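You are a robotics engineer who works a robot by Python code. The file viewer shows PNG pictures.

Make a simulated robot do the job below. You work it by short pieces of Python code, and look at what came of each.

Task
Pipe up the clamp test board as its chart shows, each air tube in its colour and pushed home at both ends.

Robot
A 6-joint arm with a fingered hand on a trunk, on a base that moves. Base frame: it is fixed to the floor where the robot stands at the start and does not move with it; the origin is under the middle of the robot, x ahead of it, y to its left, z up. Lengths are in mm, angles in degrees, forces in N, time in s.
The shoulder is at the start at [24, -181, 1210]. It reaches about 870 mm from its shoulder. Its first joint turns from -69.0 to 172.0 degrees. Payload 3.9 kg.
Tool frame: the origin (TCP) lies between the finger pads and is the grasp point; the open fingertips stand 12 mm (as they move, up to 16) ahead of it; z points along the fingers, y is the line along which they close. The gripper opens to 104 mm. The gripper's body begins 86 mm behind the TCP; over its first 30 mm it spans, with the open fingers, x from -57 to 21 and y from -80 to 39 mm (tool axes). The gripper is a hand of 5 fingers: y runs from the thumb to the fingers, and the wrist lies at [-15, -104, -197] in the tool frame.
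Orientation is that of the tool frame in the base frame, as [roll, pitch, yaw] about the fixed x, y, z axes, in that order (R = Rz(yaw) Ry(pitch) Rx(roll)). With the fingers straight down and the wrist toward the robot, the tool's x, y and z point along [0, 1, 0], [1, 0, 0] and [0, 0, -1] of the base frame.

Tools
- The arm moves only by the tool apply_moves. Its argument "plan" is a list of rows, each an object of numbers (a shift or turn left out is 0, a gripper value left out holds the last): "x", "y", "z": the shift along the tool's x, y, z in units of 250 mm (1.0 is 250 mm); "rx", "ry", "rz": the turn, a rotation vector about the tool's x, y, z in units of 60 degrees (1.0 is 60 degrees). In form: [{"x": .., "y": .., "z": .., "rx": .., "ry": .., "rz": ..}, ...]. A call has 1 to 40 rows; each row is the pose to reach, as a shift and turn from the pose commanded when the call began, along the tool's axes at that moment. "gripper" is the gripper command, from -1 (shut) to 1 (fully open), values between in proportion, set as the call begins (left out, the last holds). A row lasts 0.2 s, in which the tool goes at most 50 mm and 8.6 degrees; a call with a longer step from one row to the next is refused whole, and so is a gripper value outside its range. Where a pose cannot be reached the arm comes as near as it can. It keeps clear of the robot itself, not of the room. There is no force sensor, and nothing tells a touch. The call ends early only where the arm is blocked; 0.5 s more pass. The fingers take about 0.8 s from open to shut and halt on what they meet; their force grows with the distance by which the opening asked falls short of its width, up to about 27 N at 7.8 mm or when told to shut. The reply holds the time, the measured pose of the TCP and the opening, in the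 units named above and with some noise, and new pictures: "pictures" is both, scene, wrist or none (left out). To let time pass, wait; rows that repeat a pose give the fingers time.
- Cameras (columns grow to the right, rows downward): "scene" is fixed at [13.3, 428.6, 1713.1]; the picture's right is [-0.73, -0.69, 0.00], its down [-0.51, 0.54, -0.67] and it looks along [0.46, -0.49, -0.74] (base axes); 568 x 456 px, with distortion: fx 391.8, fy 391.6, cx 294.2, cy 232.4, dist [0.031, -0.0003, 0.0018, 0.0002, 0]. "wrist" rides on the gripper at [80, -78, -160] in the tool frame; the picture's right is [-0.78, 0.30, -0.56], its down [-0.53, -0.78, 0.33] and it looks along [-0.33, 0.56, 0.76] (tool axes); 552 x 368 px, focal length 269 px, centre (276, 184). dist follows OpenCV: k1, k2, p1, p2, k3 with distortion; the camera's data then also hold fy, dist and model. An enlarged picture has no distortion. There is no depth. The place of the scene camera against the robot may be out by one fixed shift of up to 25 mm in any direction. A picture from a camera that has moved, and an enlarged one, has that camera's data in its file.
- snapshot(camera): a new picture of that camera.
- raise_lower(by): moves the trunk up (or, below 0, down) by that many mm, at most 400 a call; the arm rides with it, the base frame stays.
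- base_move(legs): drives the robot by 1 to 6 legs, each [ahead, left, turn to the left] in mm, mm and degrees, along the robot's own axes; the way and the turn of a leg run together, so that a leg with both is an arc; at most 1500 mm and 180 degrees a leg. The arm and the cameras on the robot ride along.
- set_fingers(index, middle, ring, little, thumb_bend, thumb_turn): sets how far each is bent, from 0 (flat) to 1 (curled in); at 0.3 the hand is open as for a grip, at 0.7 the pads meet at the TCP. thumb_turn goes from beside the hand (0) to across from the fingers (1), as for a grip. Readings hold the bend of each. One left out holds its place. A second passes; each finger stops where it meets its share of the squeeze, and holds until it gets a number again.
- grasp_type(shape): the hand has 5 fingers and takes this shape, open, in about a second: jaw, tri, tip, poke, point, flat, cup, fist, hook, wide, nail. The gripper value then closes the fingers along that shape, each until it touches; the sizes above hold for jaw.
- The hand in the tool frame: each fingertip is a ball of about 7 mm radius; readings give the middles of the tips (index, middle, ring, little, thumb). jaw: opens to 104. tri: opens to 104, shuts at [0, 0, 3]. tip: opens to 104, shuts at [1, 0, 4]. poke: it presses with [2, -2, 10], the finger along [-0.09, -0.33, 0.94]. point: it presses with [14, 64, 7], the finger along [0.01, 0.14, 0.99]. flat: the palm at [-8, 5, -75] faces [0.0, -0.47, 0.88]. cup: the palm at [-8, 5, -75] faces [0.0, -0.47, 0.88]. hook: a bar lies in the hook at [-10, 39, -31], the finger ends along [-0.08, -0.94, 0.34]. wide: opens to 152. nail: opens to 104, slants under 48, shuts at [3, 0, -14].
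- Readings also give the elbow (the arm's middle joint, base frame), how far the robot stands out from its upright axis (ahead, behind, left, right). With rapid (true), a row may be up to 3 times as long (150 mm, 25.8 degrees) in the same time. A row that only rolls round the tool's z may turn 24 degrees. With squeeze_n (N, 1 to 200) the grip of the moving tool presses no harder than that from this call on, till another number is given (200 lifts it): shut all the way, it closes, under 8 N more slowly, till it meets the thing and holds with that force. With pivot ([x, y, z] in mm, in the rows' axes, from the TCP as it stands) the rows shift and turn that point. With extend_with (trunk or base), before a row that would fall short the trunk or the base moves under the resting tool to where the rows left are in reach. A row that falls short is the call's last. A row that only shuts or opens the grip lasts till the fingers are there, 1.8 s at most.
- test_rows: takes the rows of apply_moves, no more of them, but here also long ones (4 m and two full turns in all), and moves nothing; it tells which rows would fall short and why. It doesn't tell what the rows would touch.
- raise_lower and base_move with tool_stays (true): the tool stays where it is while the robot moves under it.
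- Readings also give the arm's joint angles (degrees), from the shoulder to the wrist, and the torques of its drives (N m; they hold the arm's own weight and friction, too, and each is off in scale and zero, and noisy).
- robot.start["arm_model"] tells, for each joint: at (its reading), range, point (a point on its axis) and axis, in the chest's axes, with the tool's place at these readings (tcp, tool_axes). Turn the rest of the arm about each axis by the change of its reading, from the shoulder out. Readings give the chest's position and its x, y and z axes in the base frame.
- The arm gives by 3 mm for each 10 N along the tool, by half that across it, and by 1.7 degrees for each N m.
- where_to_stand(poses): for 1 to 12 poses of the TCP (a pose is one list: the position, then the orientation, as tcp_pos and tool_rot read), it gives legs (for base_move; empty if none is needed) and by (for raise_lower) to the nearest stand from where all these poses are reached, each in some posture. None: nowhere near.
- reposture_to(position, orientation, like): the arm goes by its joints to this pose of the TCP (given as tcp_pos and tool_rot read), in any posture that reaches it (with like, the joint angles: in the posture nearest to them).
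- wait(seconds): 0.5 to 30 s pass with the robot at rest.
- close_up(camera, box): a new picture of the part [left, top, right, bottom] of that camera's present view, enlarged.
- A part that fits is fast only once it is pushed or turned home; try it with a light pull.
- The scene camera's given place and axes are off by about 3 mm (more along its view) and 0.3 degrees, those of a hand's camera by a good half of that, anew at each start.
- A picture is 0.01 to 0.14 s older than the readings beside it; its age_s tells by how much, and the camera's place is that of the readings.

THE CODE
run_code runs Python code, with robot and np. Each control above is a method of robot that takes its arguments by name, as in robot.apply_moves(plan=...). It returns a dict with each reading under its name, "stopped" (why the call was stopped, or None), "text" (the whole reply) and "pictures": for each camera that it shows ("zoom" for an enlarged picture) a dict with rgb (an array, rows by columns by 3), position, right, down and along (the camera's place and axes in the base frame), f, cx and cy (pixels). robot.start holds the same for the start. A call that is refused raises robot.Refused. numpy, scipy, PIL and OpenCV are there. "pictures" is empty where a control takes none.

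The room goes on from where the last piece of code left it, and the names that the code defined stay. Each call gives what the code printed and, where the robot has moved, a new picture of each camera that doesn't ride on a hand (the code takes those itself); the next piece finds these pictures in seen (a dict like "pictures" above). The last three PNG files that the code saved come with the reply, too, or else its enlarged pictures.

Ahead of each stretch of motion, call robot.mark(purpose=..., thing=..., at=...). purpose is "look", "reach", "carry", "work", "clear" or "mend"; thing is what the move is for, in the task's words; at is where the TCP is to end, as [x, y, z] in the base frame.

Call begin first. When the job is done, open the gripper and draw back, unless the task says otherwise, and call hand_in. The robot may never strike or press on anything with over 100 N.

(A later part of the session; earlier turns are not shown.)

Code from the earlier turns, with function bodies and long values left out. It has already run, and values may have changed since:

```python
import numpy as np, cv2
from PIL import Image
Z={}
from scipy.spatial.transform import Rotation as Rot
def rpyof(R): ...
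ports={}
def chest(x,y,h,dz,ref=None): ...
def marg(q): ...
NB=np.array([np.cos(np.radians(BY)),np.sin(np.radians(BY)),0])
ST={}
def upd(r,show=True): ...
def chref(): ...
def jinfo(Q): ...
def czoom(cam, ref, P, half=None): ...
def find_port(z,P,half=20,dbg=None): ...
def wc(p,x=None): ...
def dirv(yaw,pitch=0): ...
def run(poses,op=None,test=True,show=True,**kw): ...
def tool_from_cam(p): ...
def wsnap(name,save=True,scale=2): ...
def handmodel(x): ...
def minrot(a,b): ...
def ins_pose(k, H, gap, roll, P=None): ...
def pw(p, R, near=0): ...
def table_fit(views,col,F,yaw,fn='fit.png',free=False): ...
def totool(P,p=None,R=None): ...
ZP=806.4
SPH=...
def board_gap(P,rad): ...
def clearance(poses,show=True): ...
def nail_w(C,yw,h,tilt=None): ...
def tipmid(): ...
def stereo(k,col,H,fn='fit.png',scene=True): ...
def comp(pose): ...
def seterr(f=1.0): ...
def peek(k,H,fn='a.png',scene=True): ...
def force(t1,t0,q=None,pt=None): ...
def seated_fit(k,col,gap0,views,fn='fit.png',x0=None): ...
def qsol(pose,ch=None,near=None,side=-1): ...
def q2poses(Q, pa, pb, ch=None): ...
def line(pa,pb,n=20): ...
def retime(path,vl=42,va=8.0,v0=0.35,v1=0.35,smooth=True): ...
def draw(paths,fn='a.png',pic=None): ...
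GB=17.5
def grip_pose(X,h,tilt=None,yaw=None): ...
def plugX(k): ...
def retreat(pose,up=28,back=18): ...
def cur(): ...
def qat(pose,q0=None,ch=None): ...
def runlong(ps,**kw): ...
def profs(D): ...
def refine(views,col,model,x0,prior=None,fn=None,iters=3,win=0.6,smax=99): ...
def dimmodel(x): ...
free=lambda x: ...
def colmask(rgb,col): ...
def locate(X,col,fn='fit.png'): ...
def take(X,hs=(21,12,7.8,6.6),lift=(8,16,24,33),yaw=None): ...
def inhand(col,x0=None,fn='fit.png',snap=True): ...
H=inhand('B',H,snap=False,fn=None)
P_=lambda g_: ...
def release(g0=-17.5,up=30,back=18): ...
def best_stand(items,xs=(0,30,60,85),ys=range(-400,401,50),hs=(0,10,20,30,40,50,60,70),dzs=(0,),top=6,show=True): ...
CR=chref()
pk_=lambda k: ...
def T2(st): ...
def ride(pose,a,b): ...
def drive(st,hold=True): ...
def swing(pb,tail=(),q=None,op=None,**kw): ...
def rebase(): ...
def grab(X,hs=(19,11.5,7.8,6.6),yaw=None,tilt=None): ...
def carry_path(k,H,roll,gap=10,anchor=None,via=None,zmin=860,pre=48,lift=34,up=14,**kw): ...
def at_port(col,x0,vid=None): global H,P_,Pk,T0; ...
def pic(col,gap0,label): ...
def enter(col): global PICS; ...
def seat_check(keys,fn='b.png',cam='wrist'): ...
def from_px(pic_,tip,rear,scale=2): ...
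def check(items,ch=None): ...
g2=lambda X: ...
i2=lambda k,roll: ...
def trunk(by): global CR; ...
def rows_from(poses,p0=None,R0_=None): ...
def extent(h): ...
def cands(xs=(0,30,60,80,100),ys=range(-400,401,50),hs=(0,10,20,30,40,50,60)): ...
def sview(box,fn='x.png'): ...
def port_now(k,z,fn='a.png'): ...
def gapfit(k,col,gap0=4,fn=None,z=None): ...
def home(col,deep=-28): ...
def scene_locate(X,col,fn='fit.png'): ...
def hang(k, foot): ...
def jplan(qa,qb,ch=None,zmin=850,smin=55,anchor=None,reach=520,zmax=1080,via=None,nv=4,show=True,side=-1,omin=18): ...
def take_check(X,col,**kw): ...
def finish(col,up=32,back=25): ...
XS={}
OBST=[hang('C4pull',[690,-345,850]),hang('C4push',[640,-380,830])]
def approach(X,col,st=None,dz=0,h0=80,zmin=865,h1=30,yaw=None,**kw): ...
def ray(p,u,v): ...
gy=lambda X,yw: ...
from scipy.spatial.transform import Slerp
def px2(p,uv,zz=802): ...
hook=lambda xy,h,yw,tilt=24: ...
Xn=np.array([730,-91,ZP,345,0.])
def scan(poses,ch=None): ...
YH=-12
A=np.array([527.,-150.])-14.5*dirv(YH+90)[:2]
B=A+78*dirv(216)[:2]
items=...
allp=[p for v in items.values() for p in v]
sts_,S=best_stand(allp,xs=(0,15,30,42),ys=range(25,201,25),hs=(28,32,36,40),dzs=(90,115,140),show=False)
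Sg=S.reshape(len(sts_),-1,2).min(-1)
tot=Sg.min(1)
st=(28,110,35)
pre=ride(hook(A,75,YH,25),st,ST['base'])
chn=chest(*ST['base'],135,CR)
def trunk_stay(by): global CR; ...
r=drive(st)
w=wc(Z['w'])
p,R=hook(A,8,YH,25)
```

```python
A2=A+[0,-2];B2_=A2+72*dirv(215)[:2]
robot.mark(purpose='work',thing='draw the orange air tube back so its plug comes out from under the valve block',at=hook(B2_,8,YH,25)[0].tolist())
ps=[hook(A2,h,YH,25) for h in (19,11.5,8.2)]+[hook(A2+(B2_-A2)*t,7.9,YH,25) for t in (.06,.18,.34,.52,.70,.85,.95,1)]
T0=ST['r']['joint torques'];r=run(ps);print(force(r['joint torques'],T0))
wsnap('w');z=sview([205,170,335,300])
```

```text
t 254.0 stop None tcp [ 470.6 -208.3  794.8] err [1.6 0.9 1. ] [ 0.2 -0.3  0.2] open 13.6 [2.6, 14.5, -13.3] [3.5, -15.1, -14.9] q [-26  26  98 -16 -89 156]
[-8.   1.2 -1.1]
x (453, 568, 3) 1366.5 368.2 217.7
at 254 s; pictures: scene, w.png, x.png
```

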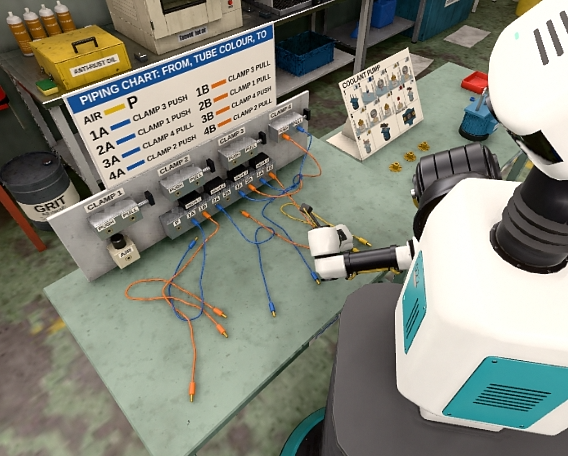

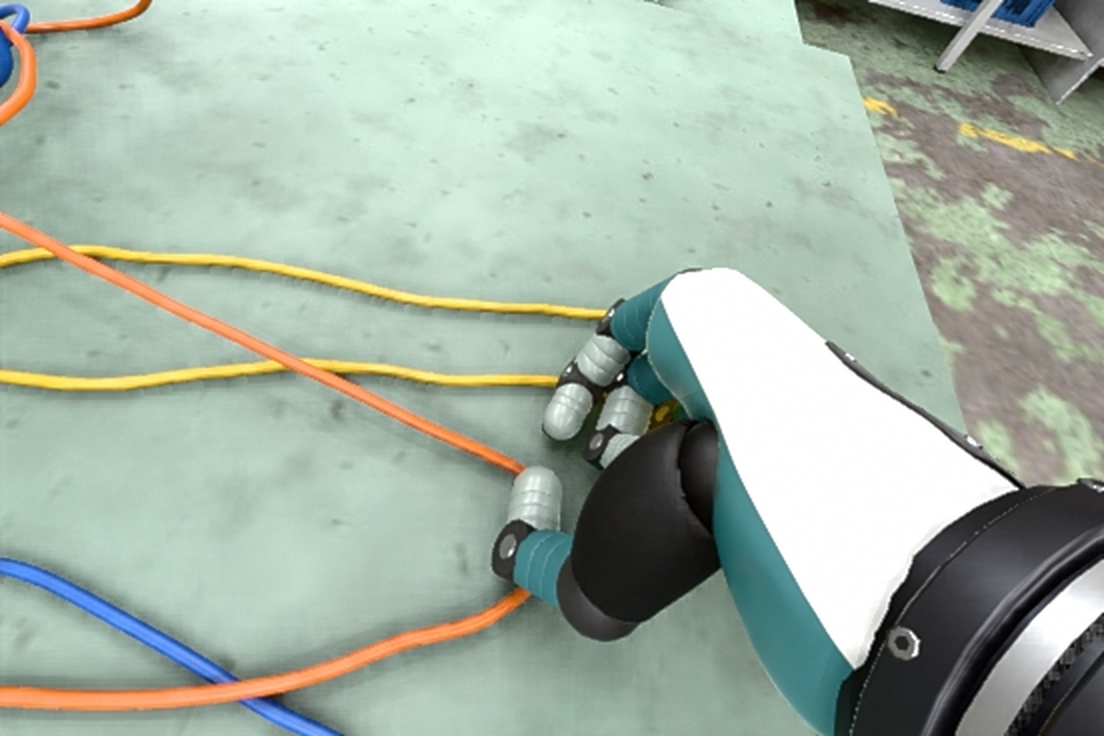

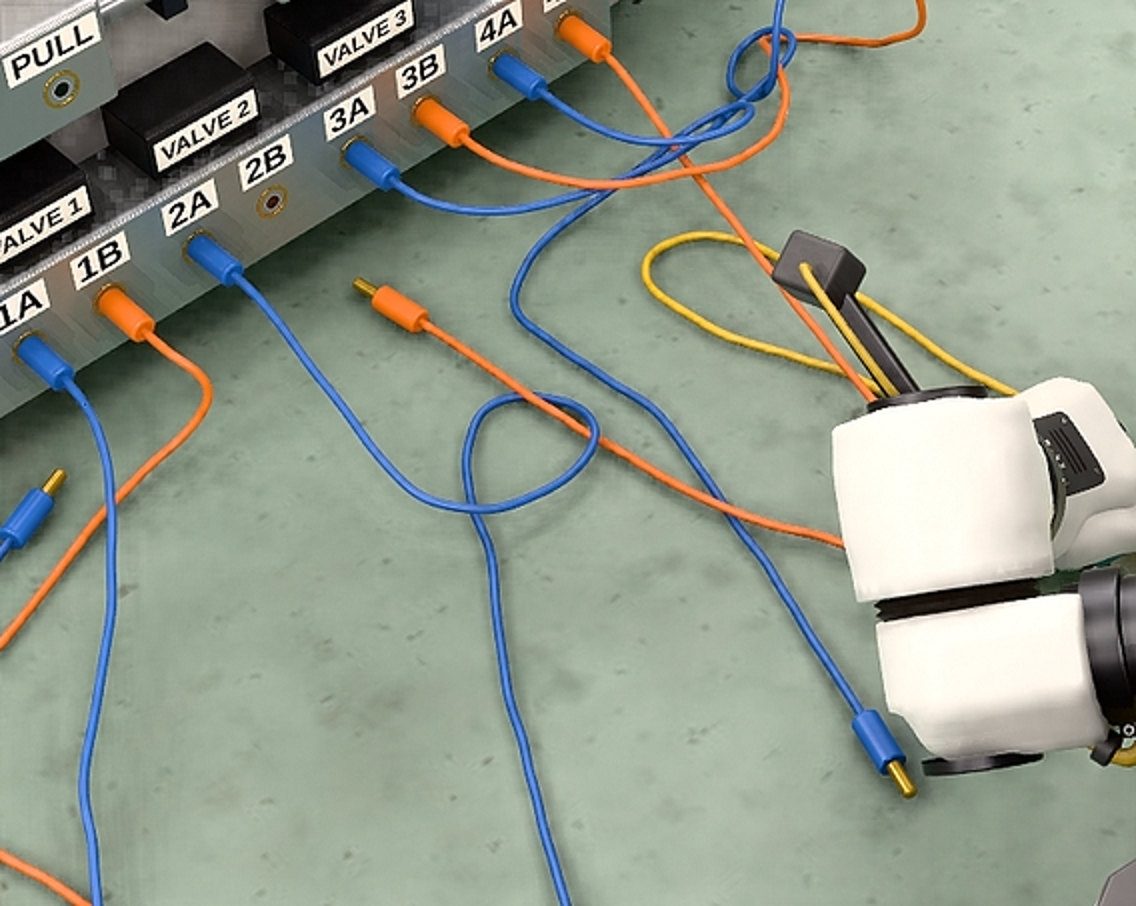

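```python
zs=z
X=scene_locate(from_px(zs,(354,283),(423,322)),'O');XS['O3a']=X
for yw in (X[3],0,-8): print(yw,end=' ');clearance([grip_pose(X,h,yaw=yw) for h in (6.6,30,60)])
print('3A tube',[np.round(px2(zs,uv,zz)).tolist() for uv,zz in [((397,183),855),((440,205),850),((500,212),840),((560,203),830),((620,187),820)]])
print('3B tube',[np.round(px2(zs,uv,zz)).tolist() for uv,zz in [((466,137),855),((520,168),852),((600,185),845),((690,173),835)]])
print('2A tube',[np.round(px2(zs,uv,zz)).tolist() for uv,zz in [((240,277),855),((280,325),848),((330,400),832),((400,480),815),((470,510),808)]])
print('B3',[np.round(px2(zs,uv,zz)).tolist() for uv,zz in [((545,238),808),((515,300),802),((560,355),802),((650,408),802)]])
print('B2 loop',[np.round(px2(zs,uv,zz)).tolist() for uv,zz in [((470,440),802),((520,398),802),((595,430),808)]])
p,R=grip_pose(X,7)
for k,(c,rad) in SPH.items(): print(k,np.round(p+R@np.array(c)),rad)
print('idx PIP',np.round(p+R@np.array([8,45,-45])))
```

```text
scene plug [ 749.3 -113.3    5. ] [169]
5.004719010736869 clear board/table {'cam': (54, 160), 'stalk': (95, 149), 'body': (75, 26), 'thumbbase': (68, 30), 'knuck': (64, 14), 'wrist': (118, 98), 'little': (98, -1), 'ring': (78, -1), 'mid': (62, 5)}
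0 clear board/table {'cam': (47, 160), 'stalk': (88, 149), 'body': (74, 26), 'thumbbase': (64, 30), 'knuck': (67, 14), 'wrist': (110, 98), 'little': (100, -1), 'ring': (81, -1), 'mid': (65, 5)}
-8 clear board/table {'cam': (35, 160), 'stalk': (75, 149), 'body': (71, 26), 'thumbbase': (57, 30), 'knuck': (71, 14), 'wrist': (95, 98), 'little': (102, -1), 'ring': (85, -1), 'mid': (71, 5)}
3A tube [[759.0, -139.0, 855.0], [738.0, -145.0, 850.0], [723.0, -168.0, 840.0], [716.0, -198.0, 830.0], [711.0, -233.0, 820.0]]
3B tube [[759.0, -182.0, 855.0], [728.0, -186.0, 852.0], [699.0, -209.0, 845.0], [682.0, -251.0, 835.0]]
2A tube [[764.0, -50.0, 855.0], [734.0, -47.0, 848.0], [697.0, -41.0, 832.0], [652.0, -39.0, 815.0], [623.0, -52.0, 808.0]]
B3 [[721.0, -192.0, 808.0], [706.0, -158.0, 802.0], [665.0, -147.0, 802.0], [612.0, -152.0, 802.0]]
B2 loop [[657.0, -83.0, 802.0], [659.0, -116.0, 802.0], [617.0, -122.0, 808.0]]
cam [718. -31. 982.] 21
stalk [684. -29. 963.] 14
body [ 670. -101.  871.] 45
thumbbase [696. -69. 858.] 28
knuck [ 692. -149.  846.] 32
wrist [617. -21. 956.] 58
little [ 682. -135.  809.] 9
ring [ 701. -146.  809.] 9
mid [ 717. -155.  814.] 9
idx PIP [ 726. -161.  836.]
at 254 s; pictures: fit.png
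```

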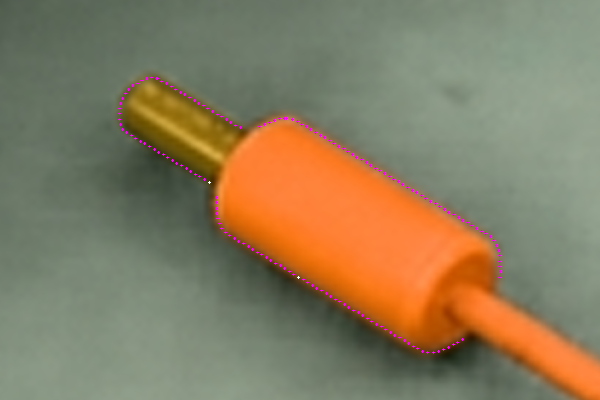

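```python
YW=-10;TL=28
def bez(pts,Ra,Rb,n=60):
    from math import comb
    sl=Slerp([0,1],Rot.from_matrix([Ra,Rb]));m=len(pts)-1
    return [(sum(comb(m,i)*(1-t)**(m-i)*t**i*np.array(pts[i],float) for i in range(m+1)),sl(t).as_matrix()) for t in np.linspace(0,1,n)]
robot.mark(purpose='reach',thing='orange air tube plug for clamp 2 pull',at=grip_pose(X,7,TL,YW)[0].tolist())
pa=hook(B2_+9*dirv(45)[:2],10,YH,25);pb=grip_pose(X,30,TL,YW)
path=bez([pa[0],pa[0]+[25,15,70],pb[0]+[-70,0,40],pb[0]],pa[1],pb[1])
ps=[hook(B2_+5*dirv(45)[:2],8.6,YH,25),pa]+retime(path,v0=.35,v1=.25);clearance(ps)
print([np.round(p).tolist() for p,R in ps])
run(ps,op=23)
X=locate(X,'O');Image.fromarray(Z['wh']['rgb']).resize((1104,736),Image.LANCZOS).save('w.png');print('err',ST['p']-ST['cp']);rebase()
```

```text
clear board/table {'cam': (26, 162), 'stalk': (67, 154), 'body': (68, 33), 'thumbbase': (53, 34), 'knuck': (71, 20), 'wrist': (86, 109), 'little': (102, 6), 'ring': (86, 4), 'mid': (72, 8)}
[[473.0, -206.0, 794.0], [475.0, -203.0, 796.0], [481.0, -200.0, 807.0], [499.0, -191.0, 825.0], [531.0, -177.0, 839.0], [566.0, -163.0, 846.0], [602.0, -149.0, 847.0], [639.0, -137.0, 845.0], [675.0, -127.0, 839.0], [708.0, -119.0, 829.0], [728.0, -117.0, 821.0], [737.0, -116.0, 816.0]]
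t 257.6 stop None tcp [ 736.8 -118.5  817.2] err [ 0.1 -2.   1.1] [-0.1  0.1 -0.3] open 24.0 [1.6, 19.4, -14.1] [2.8, -20.2, -15.9] q [ 34  20  28 -31 -68 146]
plug [ 749.3 -112.7  808.     5.4    1.2] g 0.73 rms 0.037 [159] moved [-0.   0.6  1.6  0.4  1.2]
err [-0.2 -0.6  0.9]
at 258 s; pictures: scene, fit.png, w.png
```

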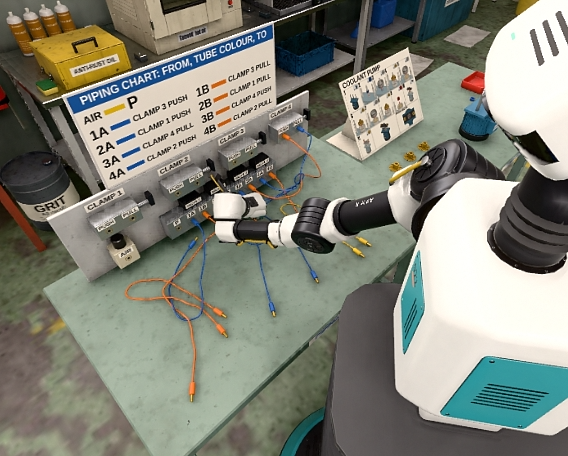

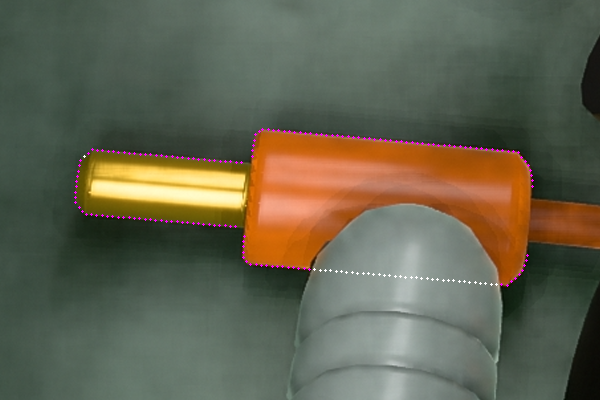

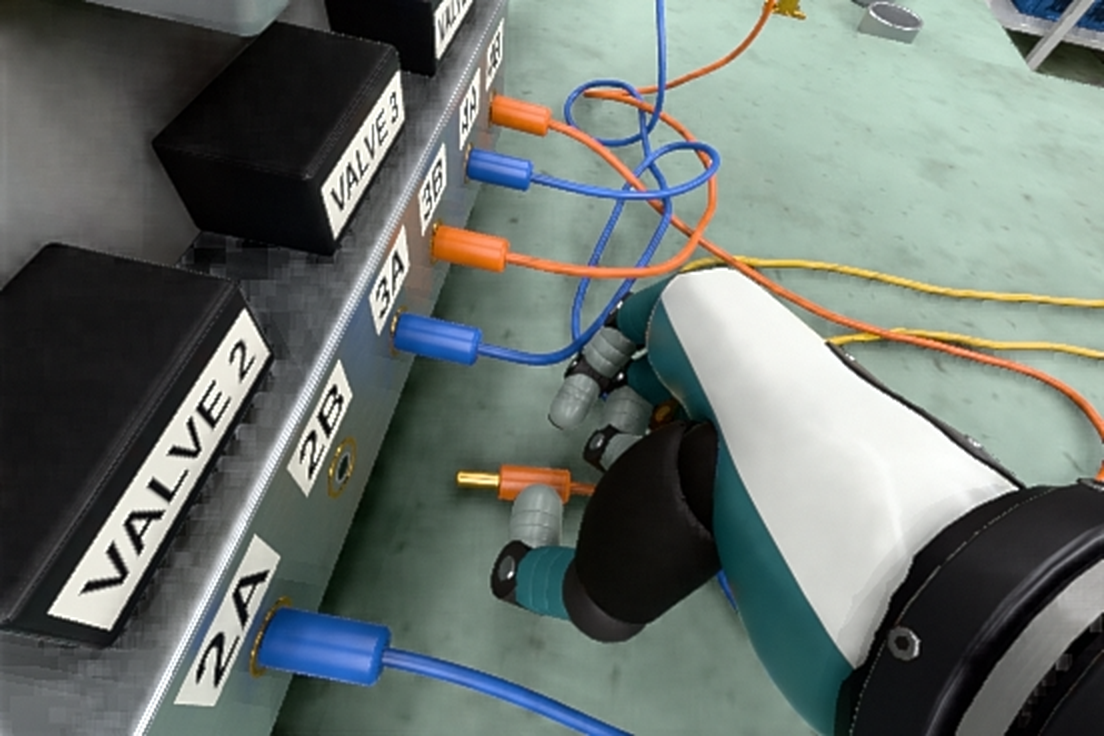

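```python
X[1]=-113.3;X[2]=ZP
H1=take_check(X,'O',yaw=YW,tilt=TL);print(H1)
Image.fromarray(Z['wh']['rgb']).resize((1104,736),Image.LANCZOS).save('w.png')
```

```text
t 259.1 stop None tcp [ 738.  -116.1  794. ] err [1.3 0.5 1.3] [-0.2 -0.2  0.3] open 23.7 [2.6, 18.6, -14.3] [2.8, -20.2, -15.9] q [ 43  20   7 -38 -57 154]
t 260.9 stop None tcp [ 738.  -115.6  794. ] err [1.3 1.  1.3] [-0.2 -0.1  0.4] open 8.1 [4.4, 9.2, -14.4] [3.0, -14.2, -15.0] q [ 44  19   6 -39 -57 154]
in hand [10.5, 4.2, 13.1, 9.0, 1.9] g 0.86 rms 0.046 [167] tip [26.3  6.7 13.6] off tips [-2.6 -1.  -2.1]
err [1.9 0.8 2. ]
[10.5  3.9 13.4 10.   4.9]
at 261 s; pictures: scene, fit.png, w.png
```

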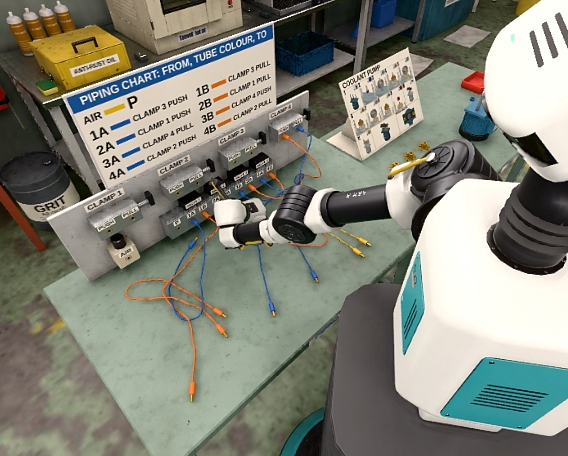

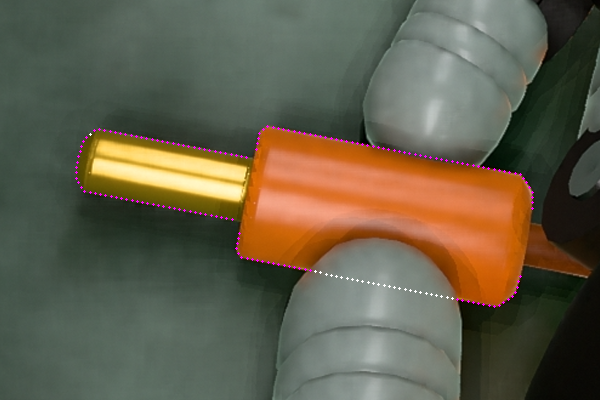

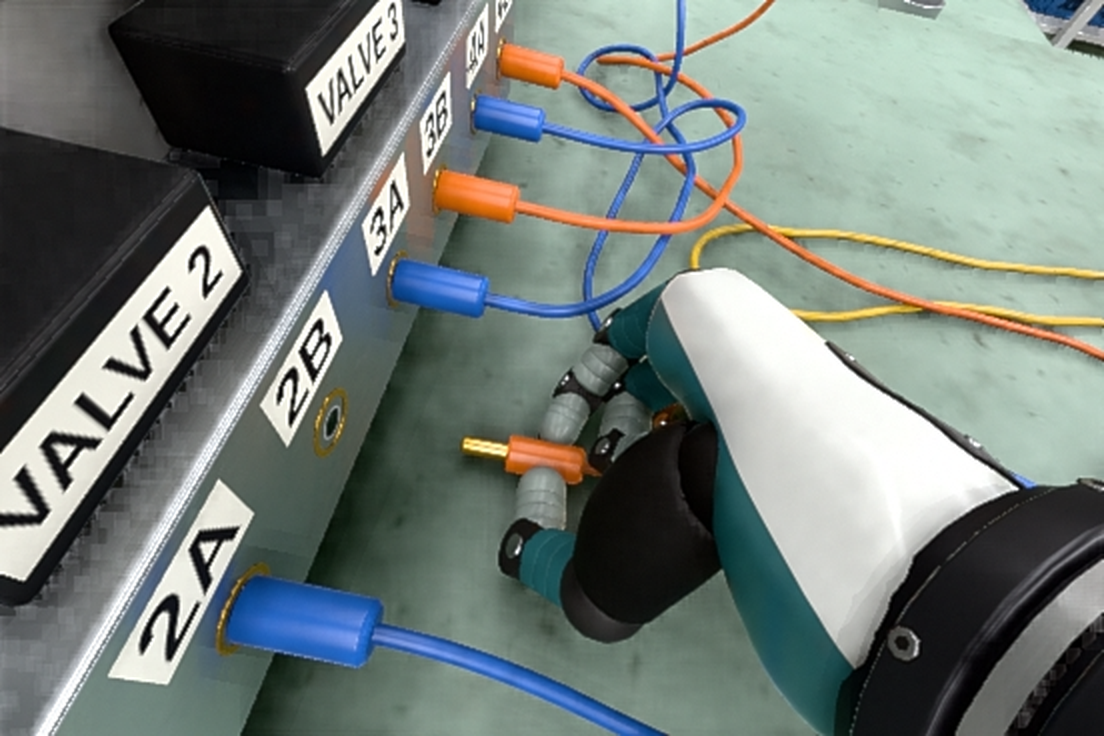

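```python
K='C2pull';ROLL=15
H1[3]=6
p0=cur();pa=(p0[0]+[-2,0,15],p0[1]);pb=ins_pose(K,H1,48,ROLL);pc=ins_pose(K,H1,22,ROLL);pd=ins_pose(K,H1,10,ROLL)
path=bez([pa[0],pa[0]+[-22,0,95],pb[0]+[-38,-12,-5],pb[0]],pa[1],pb[1])
ps=[(p0[0]+[-.5,0,7],p0[1]),pa]+retime(path+line(pb,pc)+line(pc,pd),vl=34,v0=0.3,v1=0.15);clearance(ps)
print([np.round(p).tolist() for p,R in ps]);check([(str(i),p) for i,p in enumerate(ps)][::2]+[('deep',ins_pose(K,H1,-30,ROLL))])
robot.mark(purpose='carry',thing='orange air tube plug to clamp 2 pull',at=ps[-1][0].tolist())
runlong(ps);at_port('O',H1)
```

```text
clear board/table {'cam': (26, 167), 'stalk': (67, 157), 'body': (59, 35), 'thumbbase': (46, 38), 'knuck': (52, 22), 'wrist': (86, 109), 'little': (86, 8), 'ring': (69, 8), 'mid': (55, 13)}
[[736.0, -117.0, 800.0], [735.0, -117.0, 808.0], [733.0, -116.0, 817.0], [728.0, -114.0, 835.0], [720.0, -105.0, 862.0], [713.0, -90.0, 887.0], [706.0, -71.0, 910.0], [702.0, -49.0, 930.0], [702.0, -24.0, 948.0], [713.0, -1.0, 961.0], [737.0, 1.0, 962.0], [752.0, -0.0, 962.0], [756.0, -0.0, 962.0]]
0 (array([ 40,  20,  13, -35, -60, 151]), 'marg 11 sv 0.06')
2 (array([ 33,  21,  30, -30, -69, 145]), 'marg 27 sv 0.17')
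4 (array([ 25,  22,  54, -22, -82, 138]), 'marg 33 sv 0.31')
6 (array([ 23,  22,  69, -18, -94, 134]), 'marg 21 sv 0.40')
8 (array([  26,   19,   75,  -17, -101,  132]), 'marg 14 sv 0.43')
10 (array([ 35,  19,  66, -15, -98, 131]), 'marg 17 sv 0.38')
12 (array([ 39,  19,  58, -16, -95, 130]), 'marg 20 sv 0.34')
deep (array([ 50,  19,  39, -18, -85, 130]), 'marg 30 sv 0.22')
t 263.9 stop None tcp [753.3   0.8 965.1] err [-3.2  1.   3. ] [ 0.1 -0.   0.4] open 6.1 [3.3, 8.2, -13.1] [2.2, -12.5, -15.5] q [ 38  19  61 -16 -96 130]
in hand [11.0, 4.0, 12.4, 9.1, 6.7] g 0.80 rms 0.058 [166] tip [26.7  6.5 14.3] off tips [-1.4 -0.9 -3.4]
port C2pull score 0.19 across -3.42
err [-4.2  1.5  1.6]
at 264 s; pictures: scene, fit.png, w.png, a.png
```

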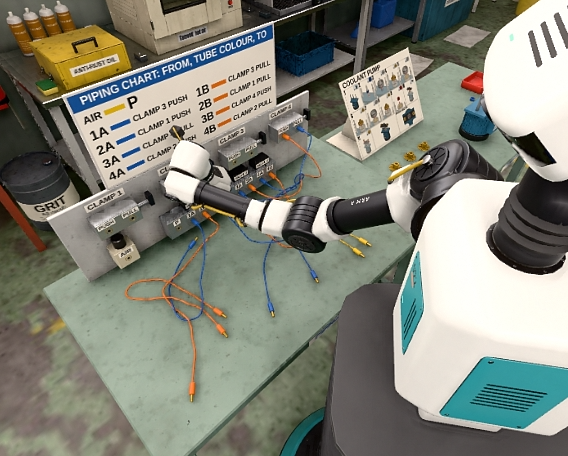

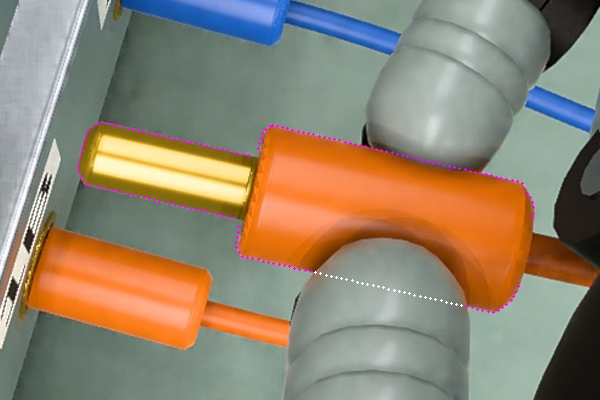

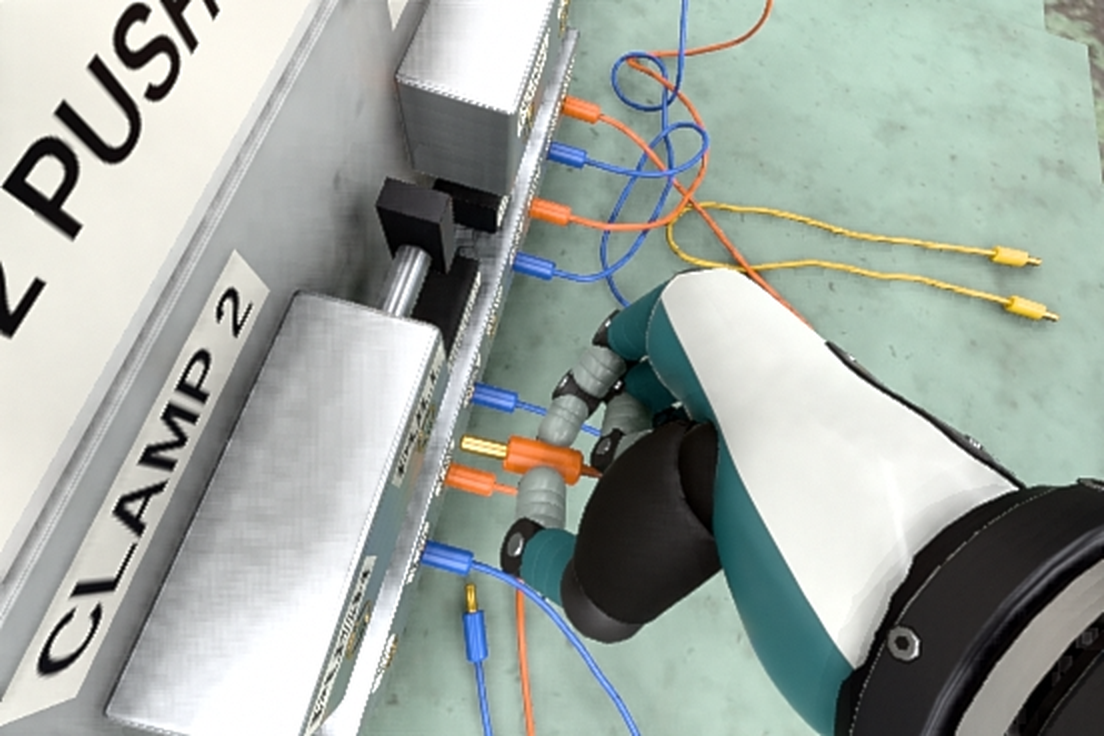

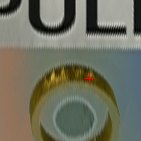

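```python
zc=wc(czoom('wrist',wc(Z['wh']),ports[K]))
P,sco,im=find_port(zc,ports[K]+[0,-1.5,-9],half=14);Image.fromarray(im).resize((423,423)).save('a.png')
e=np.cross(NB,ports[K]-zc['position']);e/=np.linalg.norm(e);print(P-ports[K],sco,(P-ports[K])@e)
def Hrot(H,d,gb=15):
    G=H[:3]-gb*dirv(H[3],H[4]);return np.r_[G+gb*dirv(H[3]-d,H[4]),H[3]-d,H[4]]
for d in (0,4):
    clearance([ins_pose(K,Hrot(H,d),-21,ROLL)])
```

```text
[  0.   -1.  -10.1] 0.5544431805610657 0.7383768188887476
clear board/table {'cam': (10, 346), 'stalk': (52, 341), 'body': (32, 208), 'thumbbase': (21, 216), 'knuck': (22, 182), 'wrist': (71, 305), 'little': (56, 174), 'ring': (40, 169), 'mid': (26, 169)}
clear board/table {'cam': (16, 346), 'stalk': (59, 341), 'body': (33, 207), 'thumbbase': (24, 216), 'knuck': (21, 182), 'wrist': (79, 303), 'little': (55, 173), 'ring': (38, 168), 'mid': (23, 168)}
at 264 s; pictures: a.png
```

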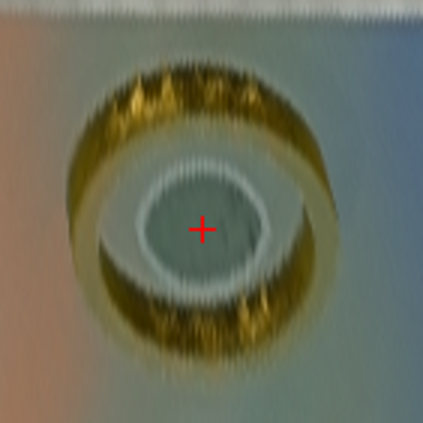

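```python
Pk=ports[K]+0.6*e
def skewP(dmax):
    return lambda g_:ins_pose(K,Hrot(H,dmax*float(np.clip((-4-g_)/12,0,1))),g_,ROLL,Pk)
P_=skewP(4)
print(finish('O',back=32))
```

```text
clear board/table {'cam': (15, 346), 'stalk': (58, 341), 'body': (32, 207), 'thumbbase': (23, 216), 'knuck': (20, 181), 'wrist': (78, 303), 'little': (54, 173), 'ring': (37, 168), 'mid': (22, 168)}
t 265.5 stop None tcp [772.4  -0.5 964.5] err [ 0.3 -0.5  0.9] [-0.  -0.3 -0.1] open 6.3 [3.3, 8.2, -13.1] [2.2, -12.5, -15.5] q [ 46  19  48 -17 -93 131]
C2pull gap 10.9 yaw 1.2 off -0.2 0.62
    in gap 10.9 hand 8.9 force [3.7 0.4 0.2]
entered True
t 267.9 stop None tcp [788.4  -0.5 964.3] err [-5.3  0.2  0.7] [-0.2  0.   0.2] open 4.5 [3.3, 9.2, -13.0] [-0.9, -12.0, -15.7] q [ 49  19  41 -17 -87 128]
C2pull gap 1.8 yaw 0.8 off 1.6 0.37
    push gap 1.8 hand -6.7 force [19.2 -2.9  0.9]
t 268.6 stop None tcp [790.8  -1.  963.6] err [-6.9 -0.1 -0. ] [-0.2  0.   0.1] open 4.5 [3.3, 9.2, -13.0] [-1.9, -11.2, -16.0] q [ 50  19  39 -18 -86 128]
C2pull gap -0.3 yaw 0.8 off 0.6 0.35
    push more gap -0.3 hand -8.4 force [21.9 -2.1  2. ]
t 269.5 stop None tcp [788.2  -1.5 963.3] err [ 3.4 -1.2 -0.3] [-0.2 -0.3  0.1] open 4.1 [4.6, 7.8, -13.1] [-0.1, -11.1, -16.5] q [ 47  19  45 -17 -88 128]
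C2pull gap 1.7 yaw 0.6 off -0.1 0.37
    pull gap 1.7 hand -6.8 force [-0.4 -0.8  2.1]
rest -22.3039153184798
t 270.7 stop None tcp [761.9  -6.5 999.5] err [ 2.  -0.6  0.9] [-0.3 -0.3  0.2] open 24.1 [3.6, 19.0, -14.3] [1.5, -19.8, -15.3] q [  41   20   62  -15 -100  126]
C2pull gap -0.3 yaw 0.5 off 0.7 0.57
True
at 271 s; pictures: scene, ins.png, b.png, w.png
```

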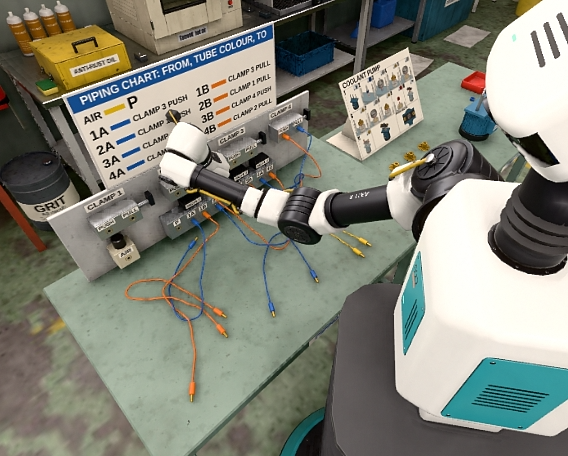

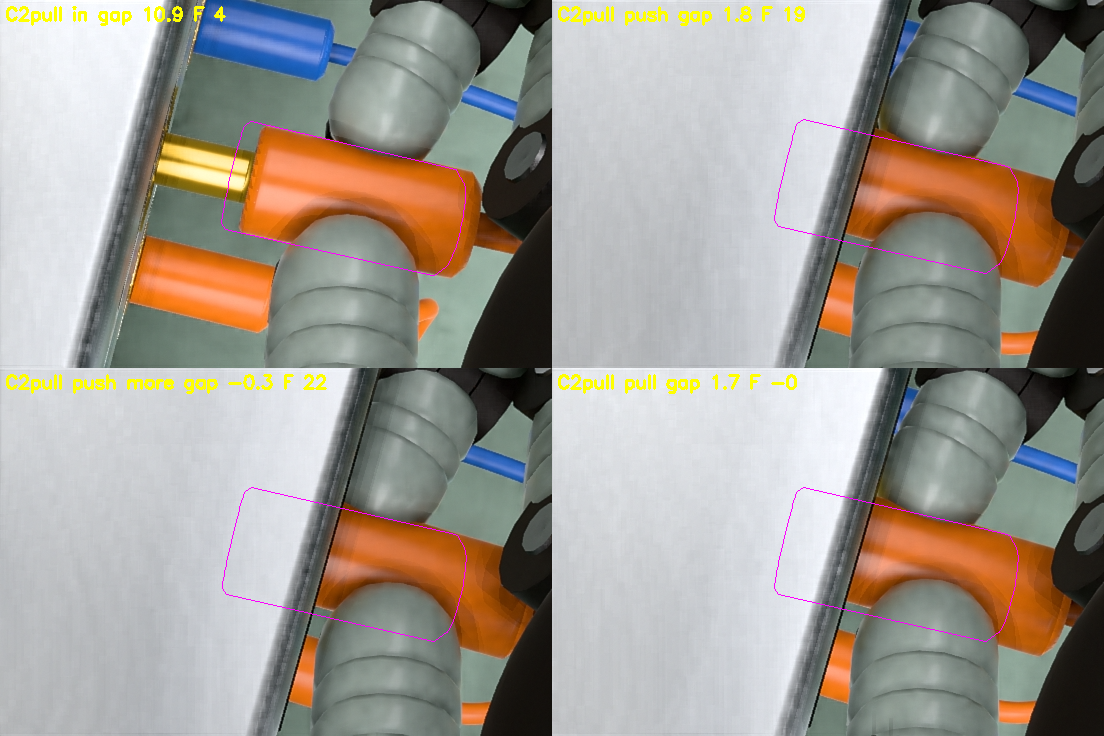

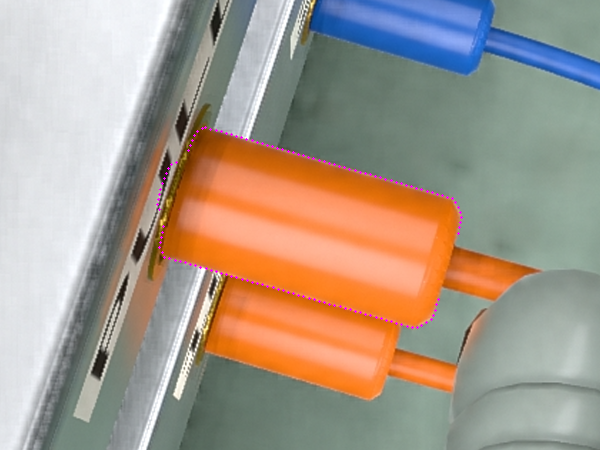

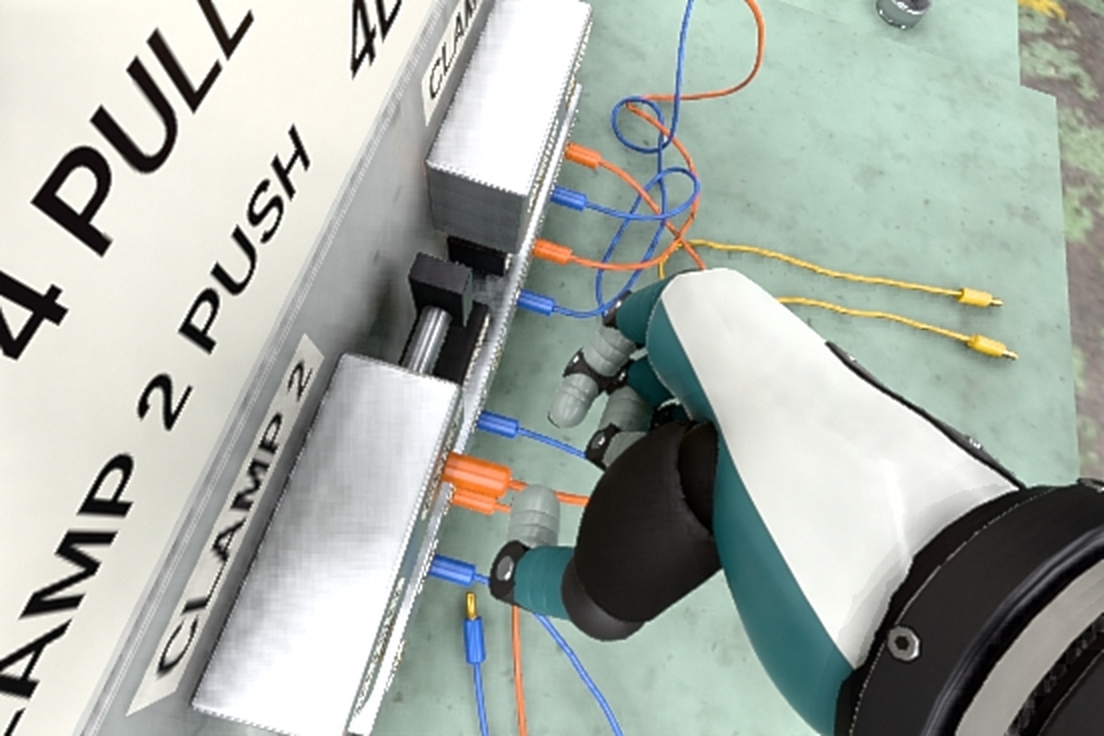

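```python
print(len(OBST));OBST.append(hang('C2pull',[650,-70,810]))
X=scene_locate(XS['O2b'],'O');XS['O2b']=X
check([('g7',grip_pose(X,7)),('g50',grip_pose(X,50)),('g80',grip_pose(X,80))]+[('2B',p) for p in i2('2B',12)])
ps=swing(grip_pose(X,80),[grip_pose(X,30)],zmin=865)
for p,R in ps[::2]: print(np.round(p),np.round(rpyof(R)))
z=sview([110,170,350,362])
```

```text
2
scene plug [509.4 173.2 188.3] [153]
g7 None
g50 (array([ 35,  15,  50,  57, -99, -61]), 'marg 16 sv 0.21')
g80 (array([  33,   16,   59,   60, -103,  -55]), 'marg 12 sv 0.27')
2B (array([ 51,  23,   6, -25, -52, 139]), 'marg 4 sv 0.00')
2B (array([ 20,  24,  60, -13, -78, 137]), 'marg 35 sv 0.34')
jplan cost 28 marg 7 sv 0.27 tubes 22 TCP [[760, -6, 999], [708, 35, 988], [660, 72, 958], [612, 107, 927], [566, 142, 896]]
30
clear board/table {'cam': (43, 184), 'stalk': (87, 172), 'body': (75, 49), 'thumbbase': (70, 53), 'knuck': (55, 37), 'wrist': (92, 121), 'little': (86, 23), 'ring': (67, 23), 'mid': (52, 28)}
[756.  -2. 998.] [-165.  -20.  -11.]
[737.  13. 996.] [-166.  -14.    1.]
[715.  29. 991.] [-166.   -7.   15.]
[696.  44. 982.] [-162.   -0.   29.]
[679.  57. 971.] [-156.    3.   43.]
[663.  69. 960.] [-149.    4.   57.]
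[646.  82. 950.] [-144.    2.   72.]
[629.  94. 939.] [-140.   -3.   86.]
[613. 107. 928.] [-138.   -9.  101.]
[596. 119. 917.] [-139.  -16.  115.]
[580. 131. 906.] [-143.  -23.  130.]
[563. 144. 895.] [-151.  -29.  146.]
[546. 156. 883.] [-162.  -32.  163.]
[528. 170. 871.] [-175.  -31. -179.]
[521. 176. 831.] [-180.  -30. -172.]
x (453, 568, 3) 927.7 434.5 147.7
at 271 s; pictures: fit.png, x.png
```

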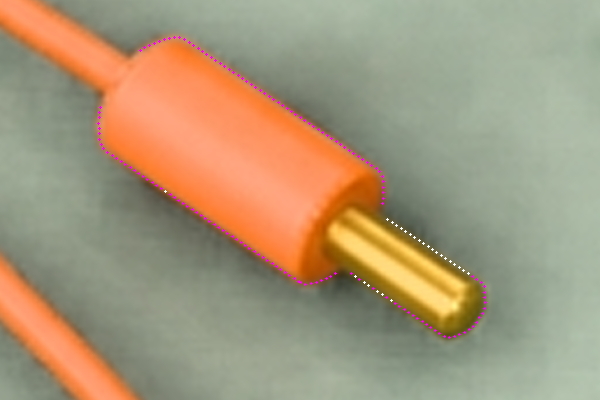

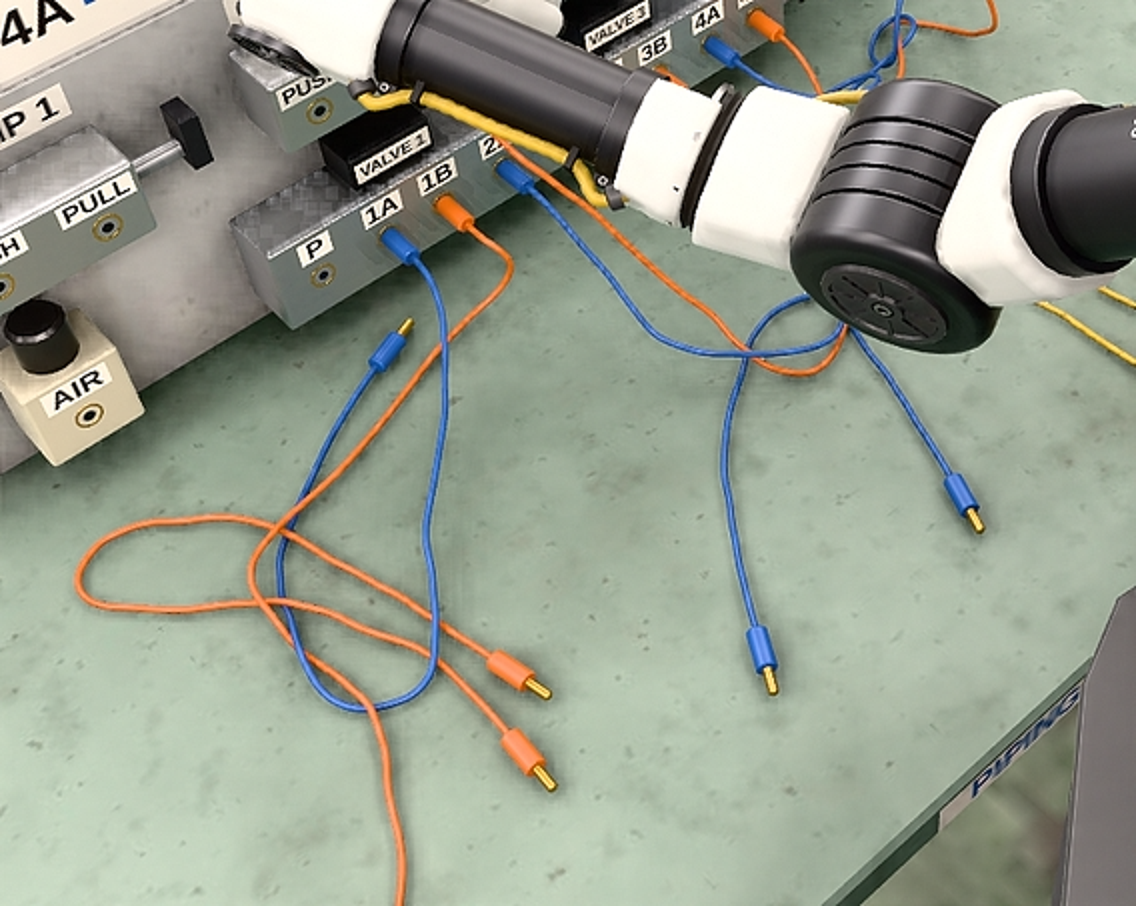

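```python
b=ST['base'];print(b,CR[0])
its=[('O2b7',grip_pose(X,7)),('O2b50',grip_pose(X,50)),('2Bdeep',i2('2B',12)[0]),('2Bpre',i2('2B',12)[1]),('O1a7',grip_pose(XS['O1a'],7)),('O1a50',grip_pose(XS['O1a'],50)),('C3deep',i2('C3pull',15)[0]),('C3pre',i2('C3pull',15)[1])]
for dz in (-20,-35,-50,-70):
    ch=chest(*b,dz,CR);o=[]
    for nm,p in its:
        q=qsol(p,ch);o.append('%s %s'%(nm,'-' if q is None else '%d/%.2f'%(marg(q),-jinfo(q)[0])))
    print(dz,o)
```

```text
[ 21.7 106.9  34.4] [ -34.7   -5.5 1338. ]
-20 ['O2b7 23/0.04', 'O2b50 13/0.22', '2Bdeep 13/0.06', '2Bpre 34/0.35', 'O1a7 12/0.49', 'O1a50 10/0.53', 'C3deep 33/0.26', 'C3pre 23/0.28']
-35 ['O2b7 18/0.14', 'O2b50 11/0.25', '2Bdeep 24/0.13', '2Bpre 32/0.36', 'O1a7 11/0.51', 'O1a50 10/0.54', 'C3deep 30/0.26', 'C3pre 22/0.26']
-50 ['O2b7 15/0.19', 'O2b50 9/0.27', '2Bdeep 30/0.17', '2Bpre 29/0.37', 'O1a7 11/0.52', 'O1a50 9/0.55', 'C3deep 28/0.27', 'C3pre 20/0.24']
-70 ['O2b7 12/0.24', 'O2b50 7/0.30', '2Bdeep 37/0.21', '2Bpre 26/0.39', 'O1a7 10/0.54', 'O1a50 8/0.56', 'C3deep 25/0.27', 'C3pre 18/0.22']
at 271 s; pictures: none, as the robot has not moved
```

```python
robot.mark(purpose='reach',thing='orange air tube plug for port 2B',at=grip_pose(X,7,28)[0].tolist())
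runlong(swing(grip_pose(X,82,28),zmin=865),op=21)
trunk(-50)
print(ST['p']-grip_pose(X,30,28)[0])
X=locate(X,'O');Image.fromarray(Z['wh']['rgb']).resize((1104,736),Image.LANCZOS).save('w.png');rebase()
```

```text
jplan cost 28 marg 7 sv 0.29 tubes 22 TCP [[760, -6, 999], [708, 34, 989], [659, 71, 960], [612, 106, 930], [566, 142, 899]]
29
clear board/table {'cam': (43, 236), 'stalk': (87, 225), 'body': (75, 103), 'thumbbase': (70, 106), 'knuck': (55, 91), 'wrist': (98, 177), 'little': (85, 76), 'ring': (67, 76), 'mid': (52, 81)}
t 277.0 stop None tcp [524.1 173.3 869.2] err [ 2.5 -2.5  1.1] [-0.1 -0.   0.1] open 21.3 [3.5, 18.5, -13.6] [3.0, -17.8, -15.1] q [  31   17   64   59 -103  -54]
t 278.3 stop None tcp [523.7, 173.4, 820.0] [-179.9, -28.0, -171.6] open 21.3 idx [3.5, 18.5, -13.6] thumb [3.0, -17.8, -15.1] 
  q [30.8, 17.0, 0.0, 65.6, 59.8, -103.5, -53.0] base [21.8, 106.9, 34.4] chest [4.0, 88.8, 1285.6]
[ -24.9   -4.9 1285.6] [0.2 0.8 0.3] [-389.0, 68.0]
[ 1.5 -1.4  4.6]
plug [507.2 173.6 808.1 188.   -0.4] g 0.75 rms 0.030 [131] moved [-2.2  0.4  1.7 -0.3 -0.4]
at 278 s; pictures: scene, fit.png, w.png
```

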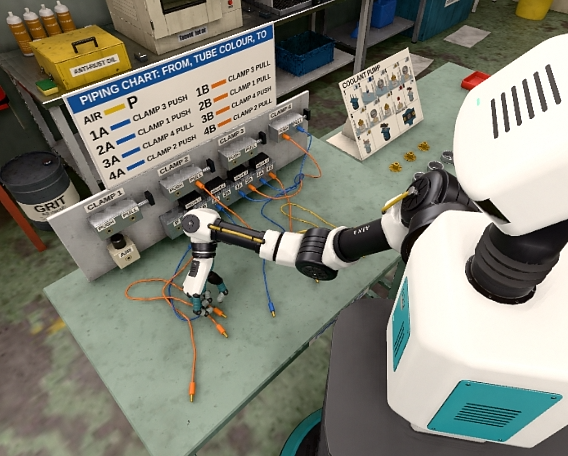

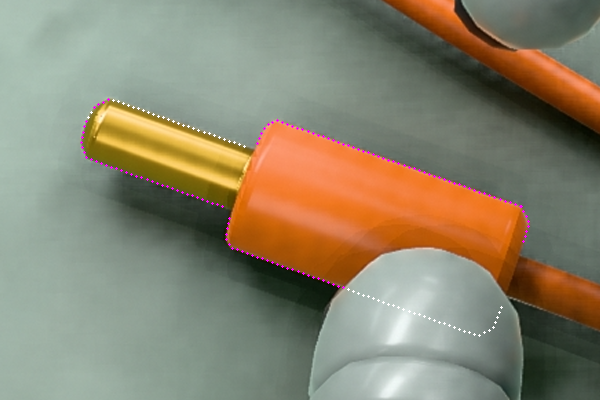

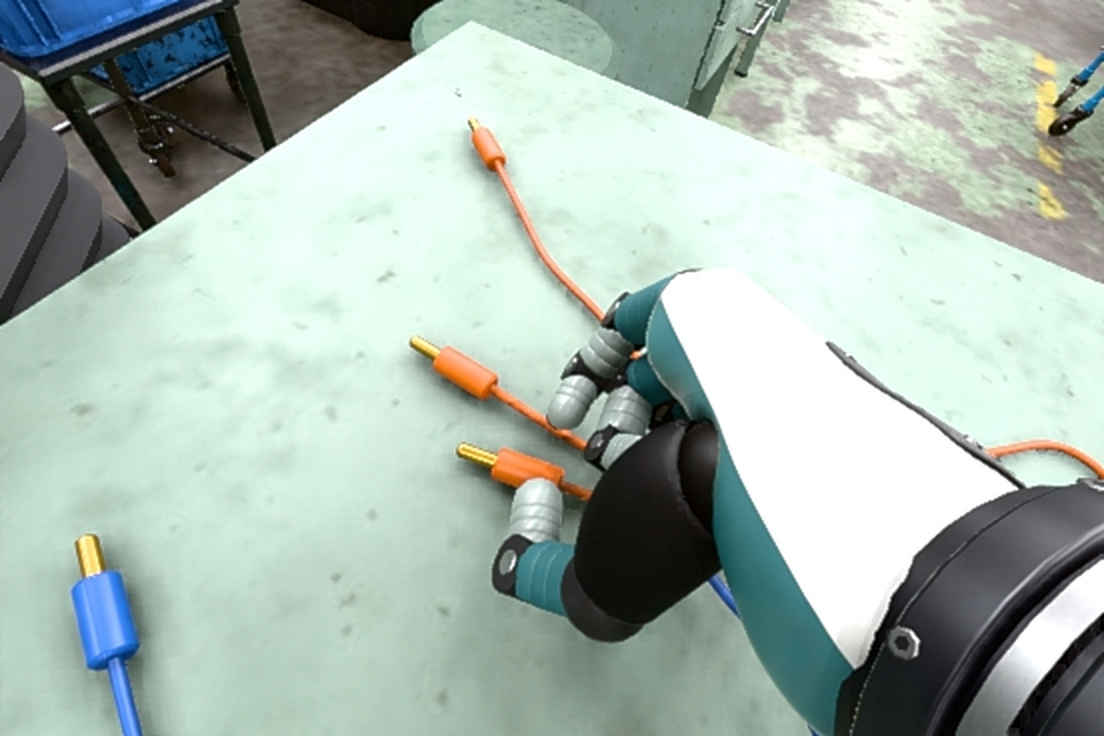

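```python
w=wc(Z['wh']);G=X[:3]-GB*dirv(X[3])
for uv in [(510,399),(535,416),(560,432),(582,445)]:
    for zz in (802,805):
        P=px2(w,uv,zz)-G;print(uv,zz,'fwd %.1f right %.1f'%(P@dirv(X[3]),P@dirv(X[3]-90)))
# plug position if it lies at the usual height
o=w['position'];Xz=X.copy();Xz[:3]=o+(X[:3]-o)*(ZP-o[2])/(X[2]-o[2]);print(Xz,XS['O2b'])
```

```text
(510, 399) 802 fwd 23.5 right 31.8
(510, 399) 805 fwd 23.1 right 30.1
(535, 416) 802 fwd 10.8 right 28.0
(535, 416) 805 fwd 10.6 right 26.4
(560, 432) 802 fwd -1.4 right 24.8
(560, 432) 805 fwd -1.4 right 23.2
(582, 445) 802 fwd -11.7 right 22.4
(582, 445) 805 fwd -11.6 right 20.9
[506.9 174.2 806.4 188.   -0.4] [509.4 173.2 806.4 188.3   0. ]
at 278 s; pictures: none, as the robot has not moved
```

```python
X=Xz.copy();X[0]+=0.8;Xg=X.copy();Xg[:3]+=2.4*dirv(X[3]+90)
H1=take_check(Xg,'O',tilt=28);print(H1)
Image.fromarray(Z['wh']['rgb']).resize((1104,736),Image.LANCZOS).save('w.png')
z=sview([180,160,330,280])
```

```text
t 279.3 stop None tcp [521.5 173.1 793.9] err [ 1.2 -1.3  1.2] [ 0.3 -0.5  0. ] open 21.1 [3.5, 18.5, -13.6] [3.0, -17.8, -15.1] q [  31   16   60   58 -100  -57]
t 281.0 stop None tcp [521.3 173.8 793.5] err [ 1.  -0.6  0.8] [ 0.3 -0.5  0.1] open 8.7 [3.6, 10.2, -15.2] [2.3, -13.2, -15.6] q [  31   16   60   58 -100  -58]
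in hand [12.8, 1.7, 13.9, 1.5, 2.3] g 0.79 rms 0.043 [129] tip [28.8  2.1 14.5] off tips [ 0.5 -0.3 -1.6]
err [ 1.2 -0.1  0.7]
[12.8  1.4 14.2  2.5  5.3]
x (453, 568, 3) 1479.8 431.5 273.5
at 281 s; pictures: scene, fit.png, w.png, x.png
```

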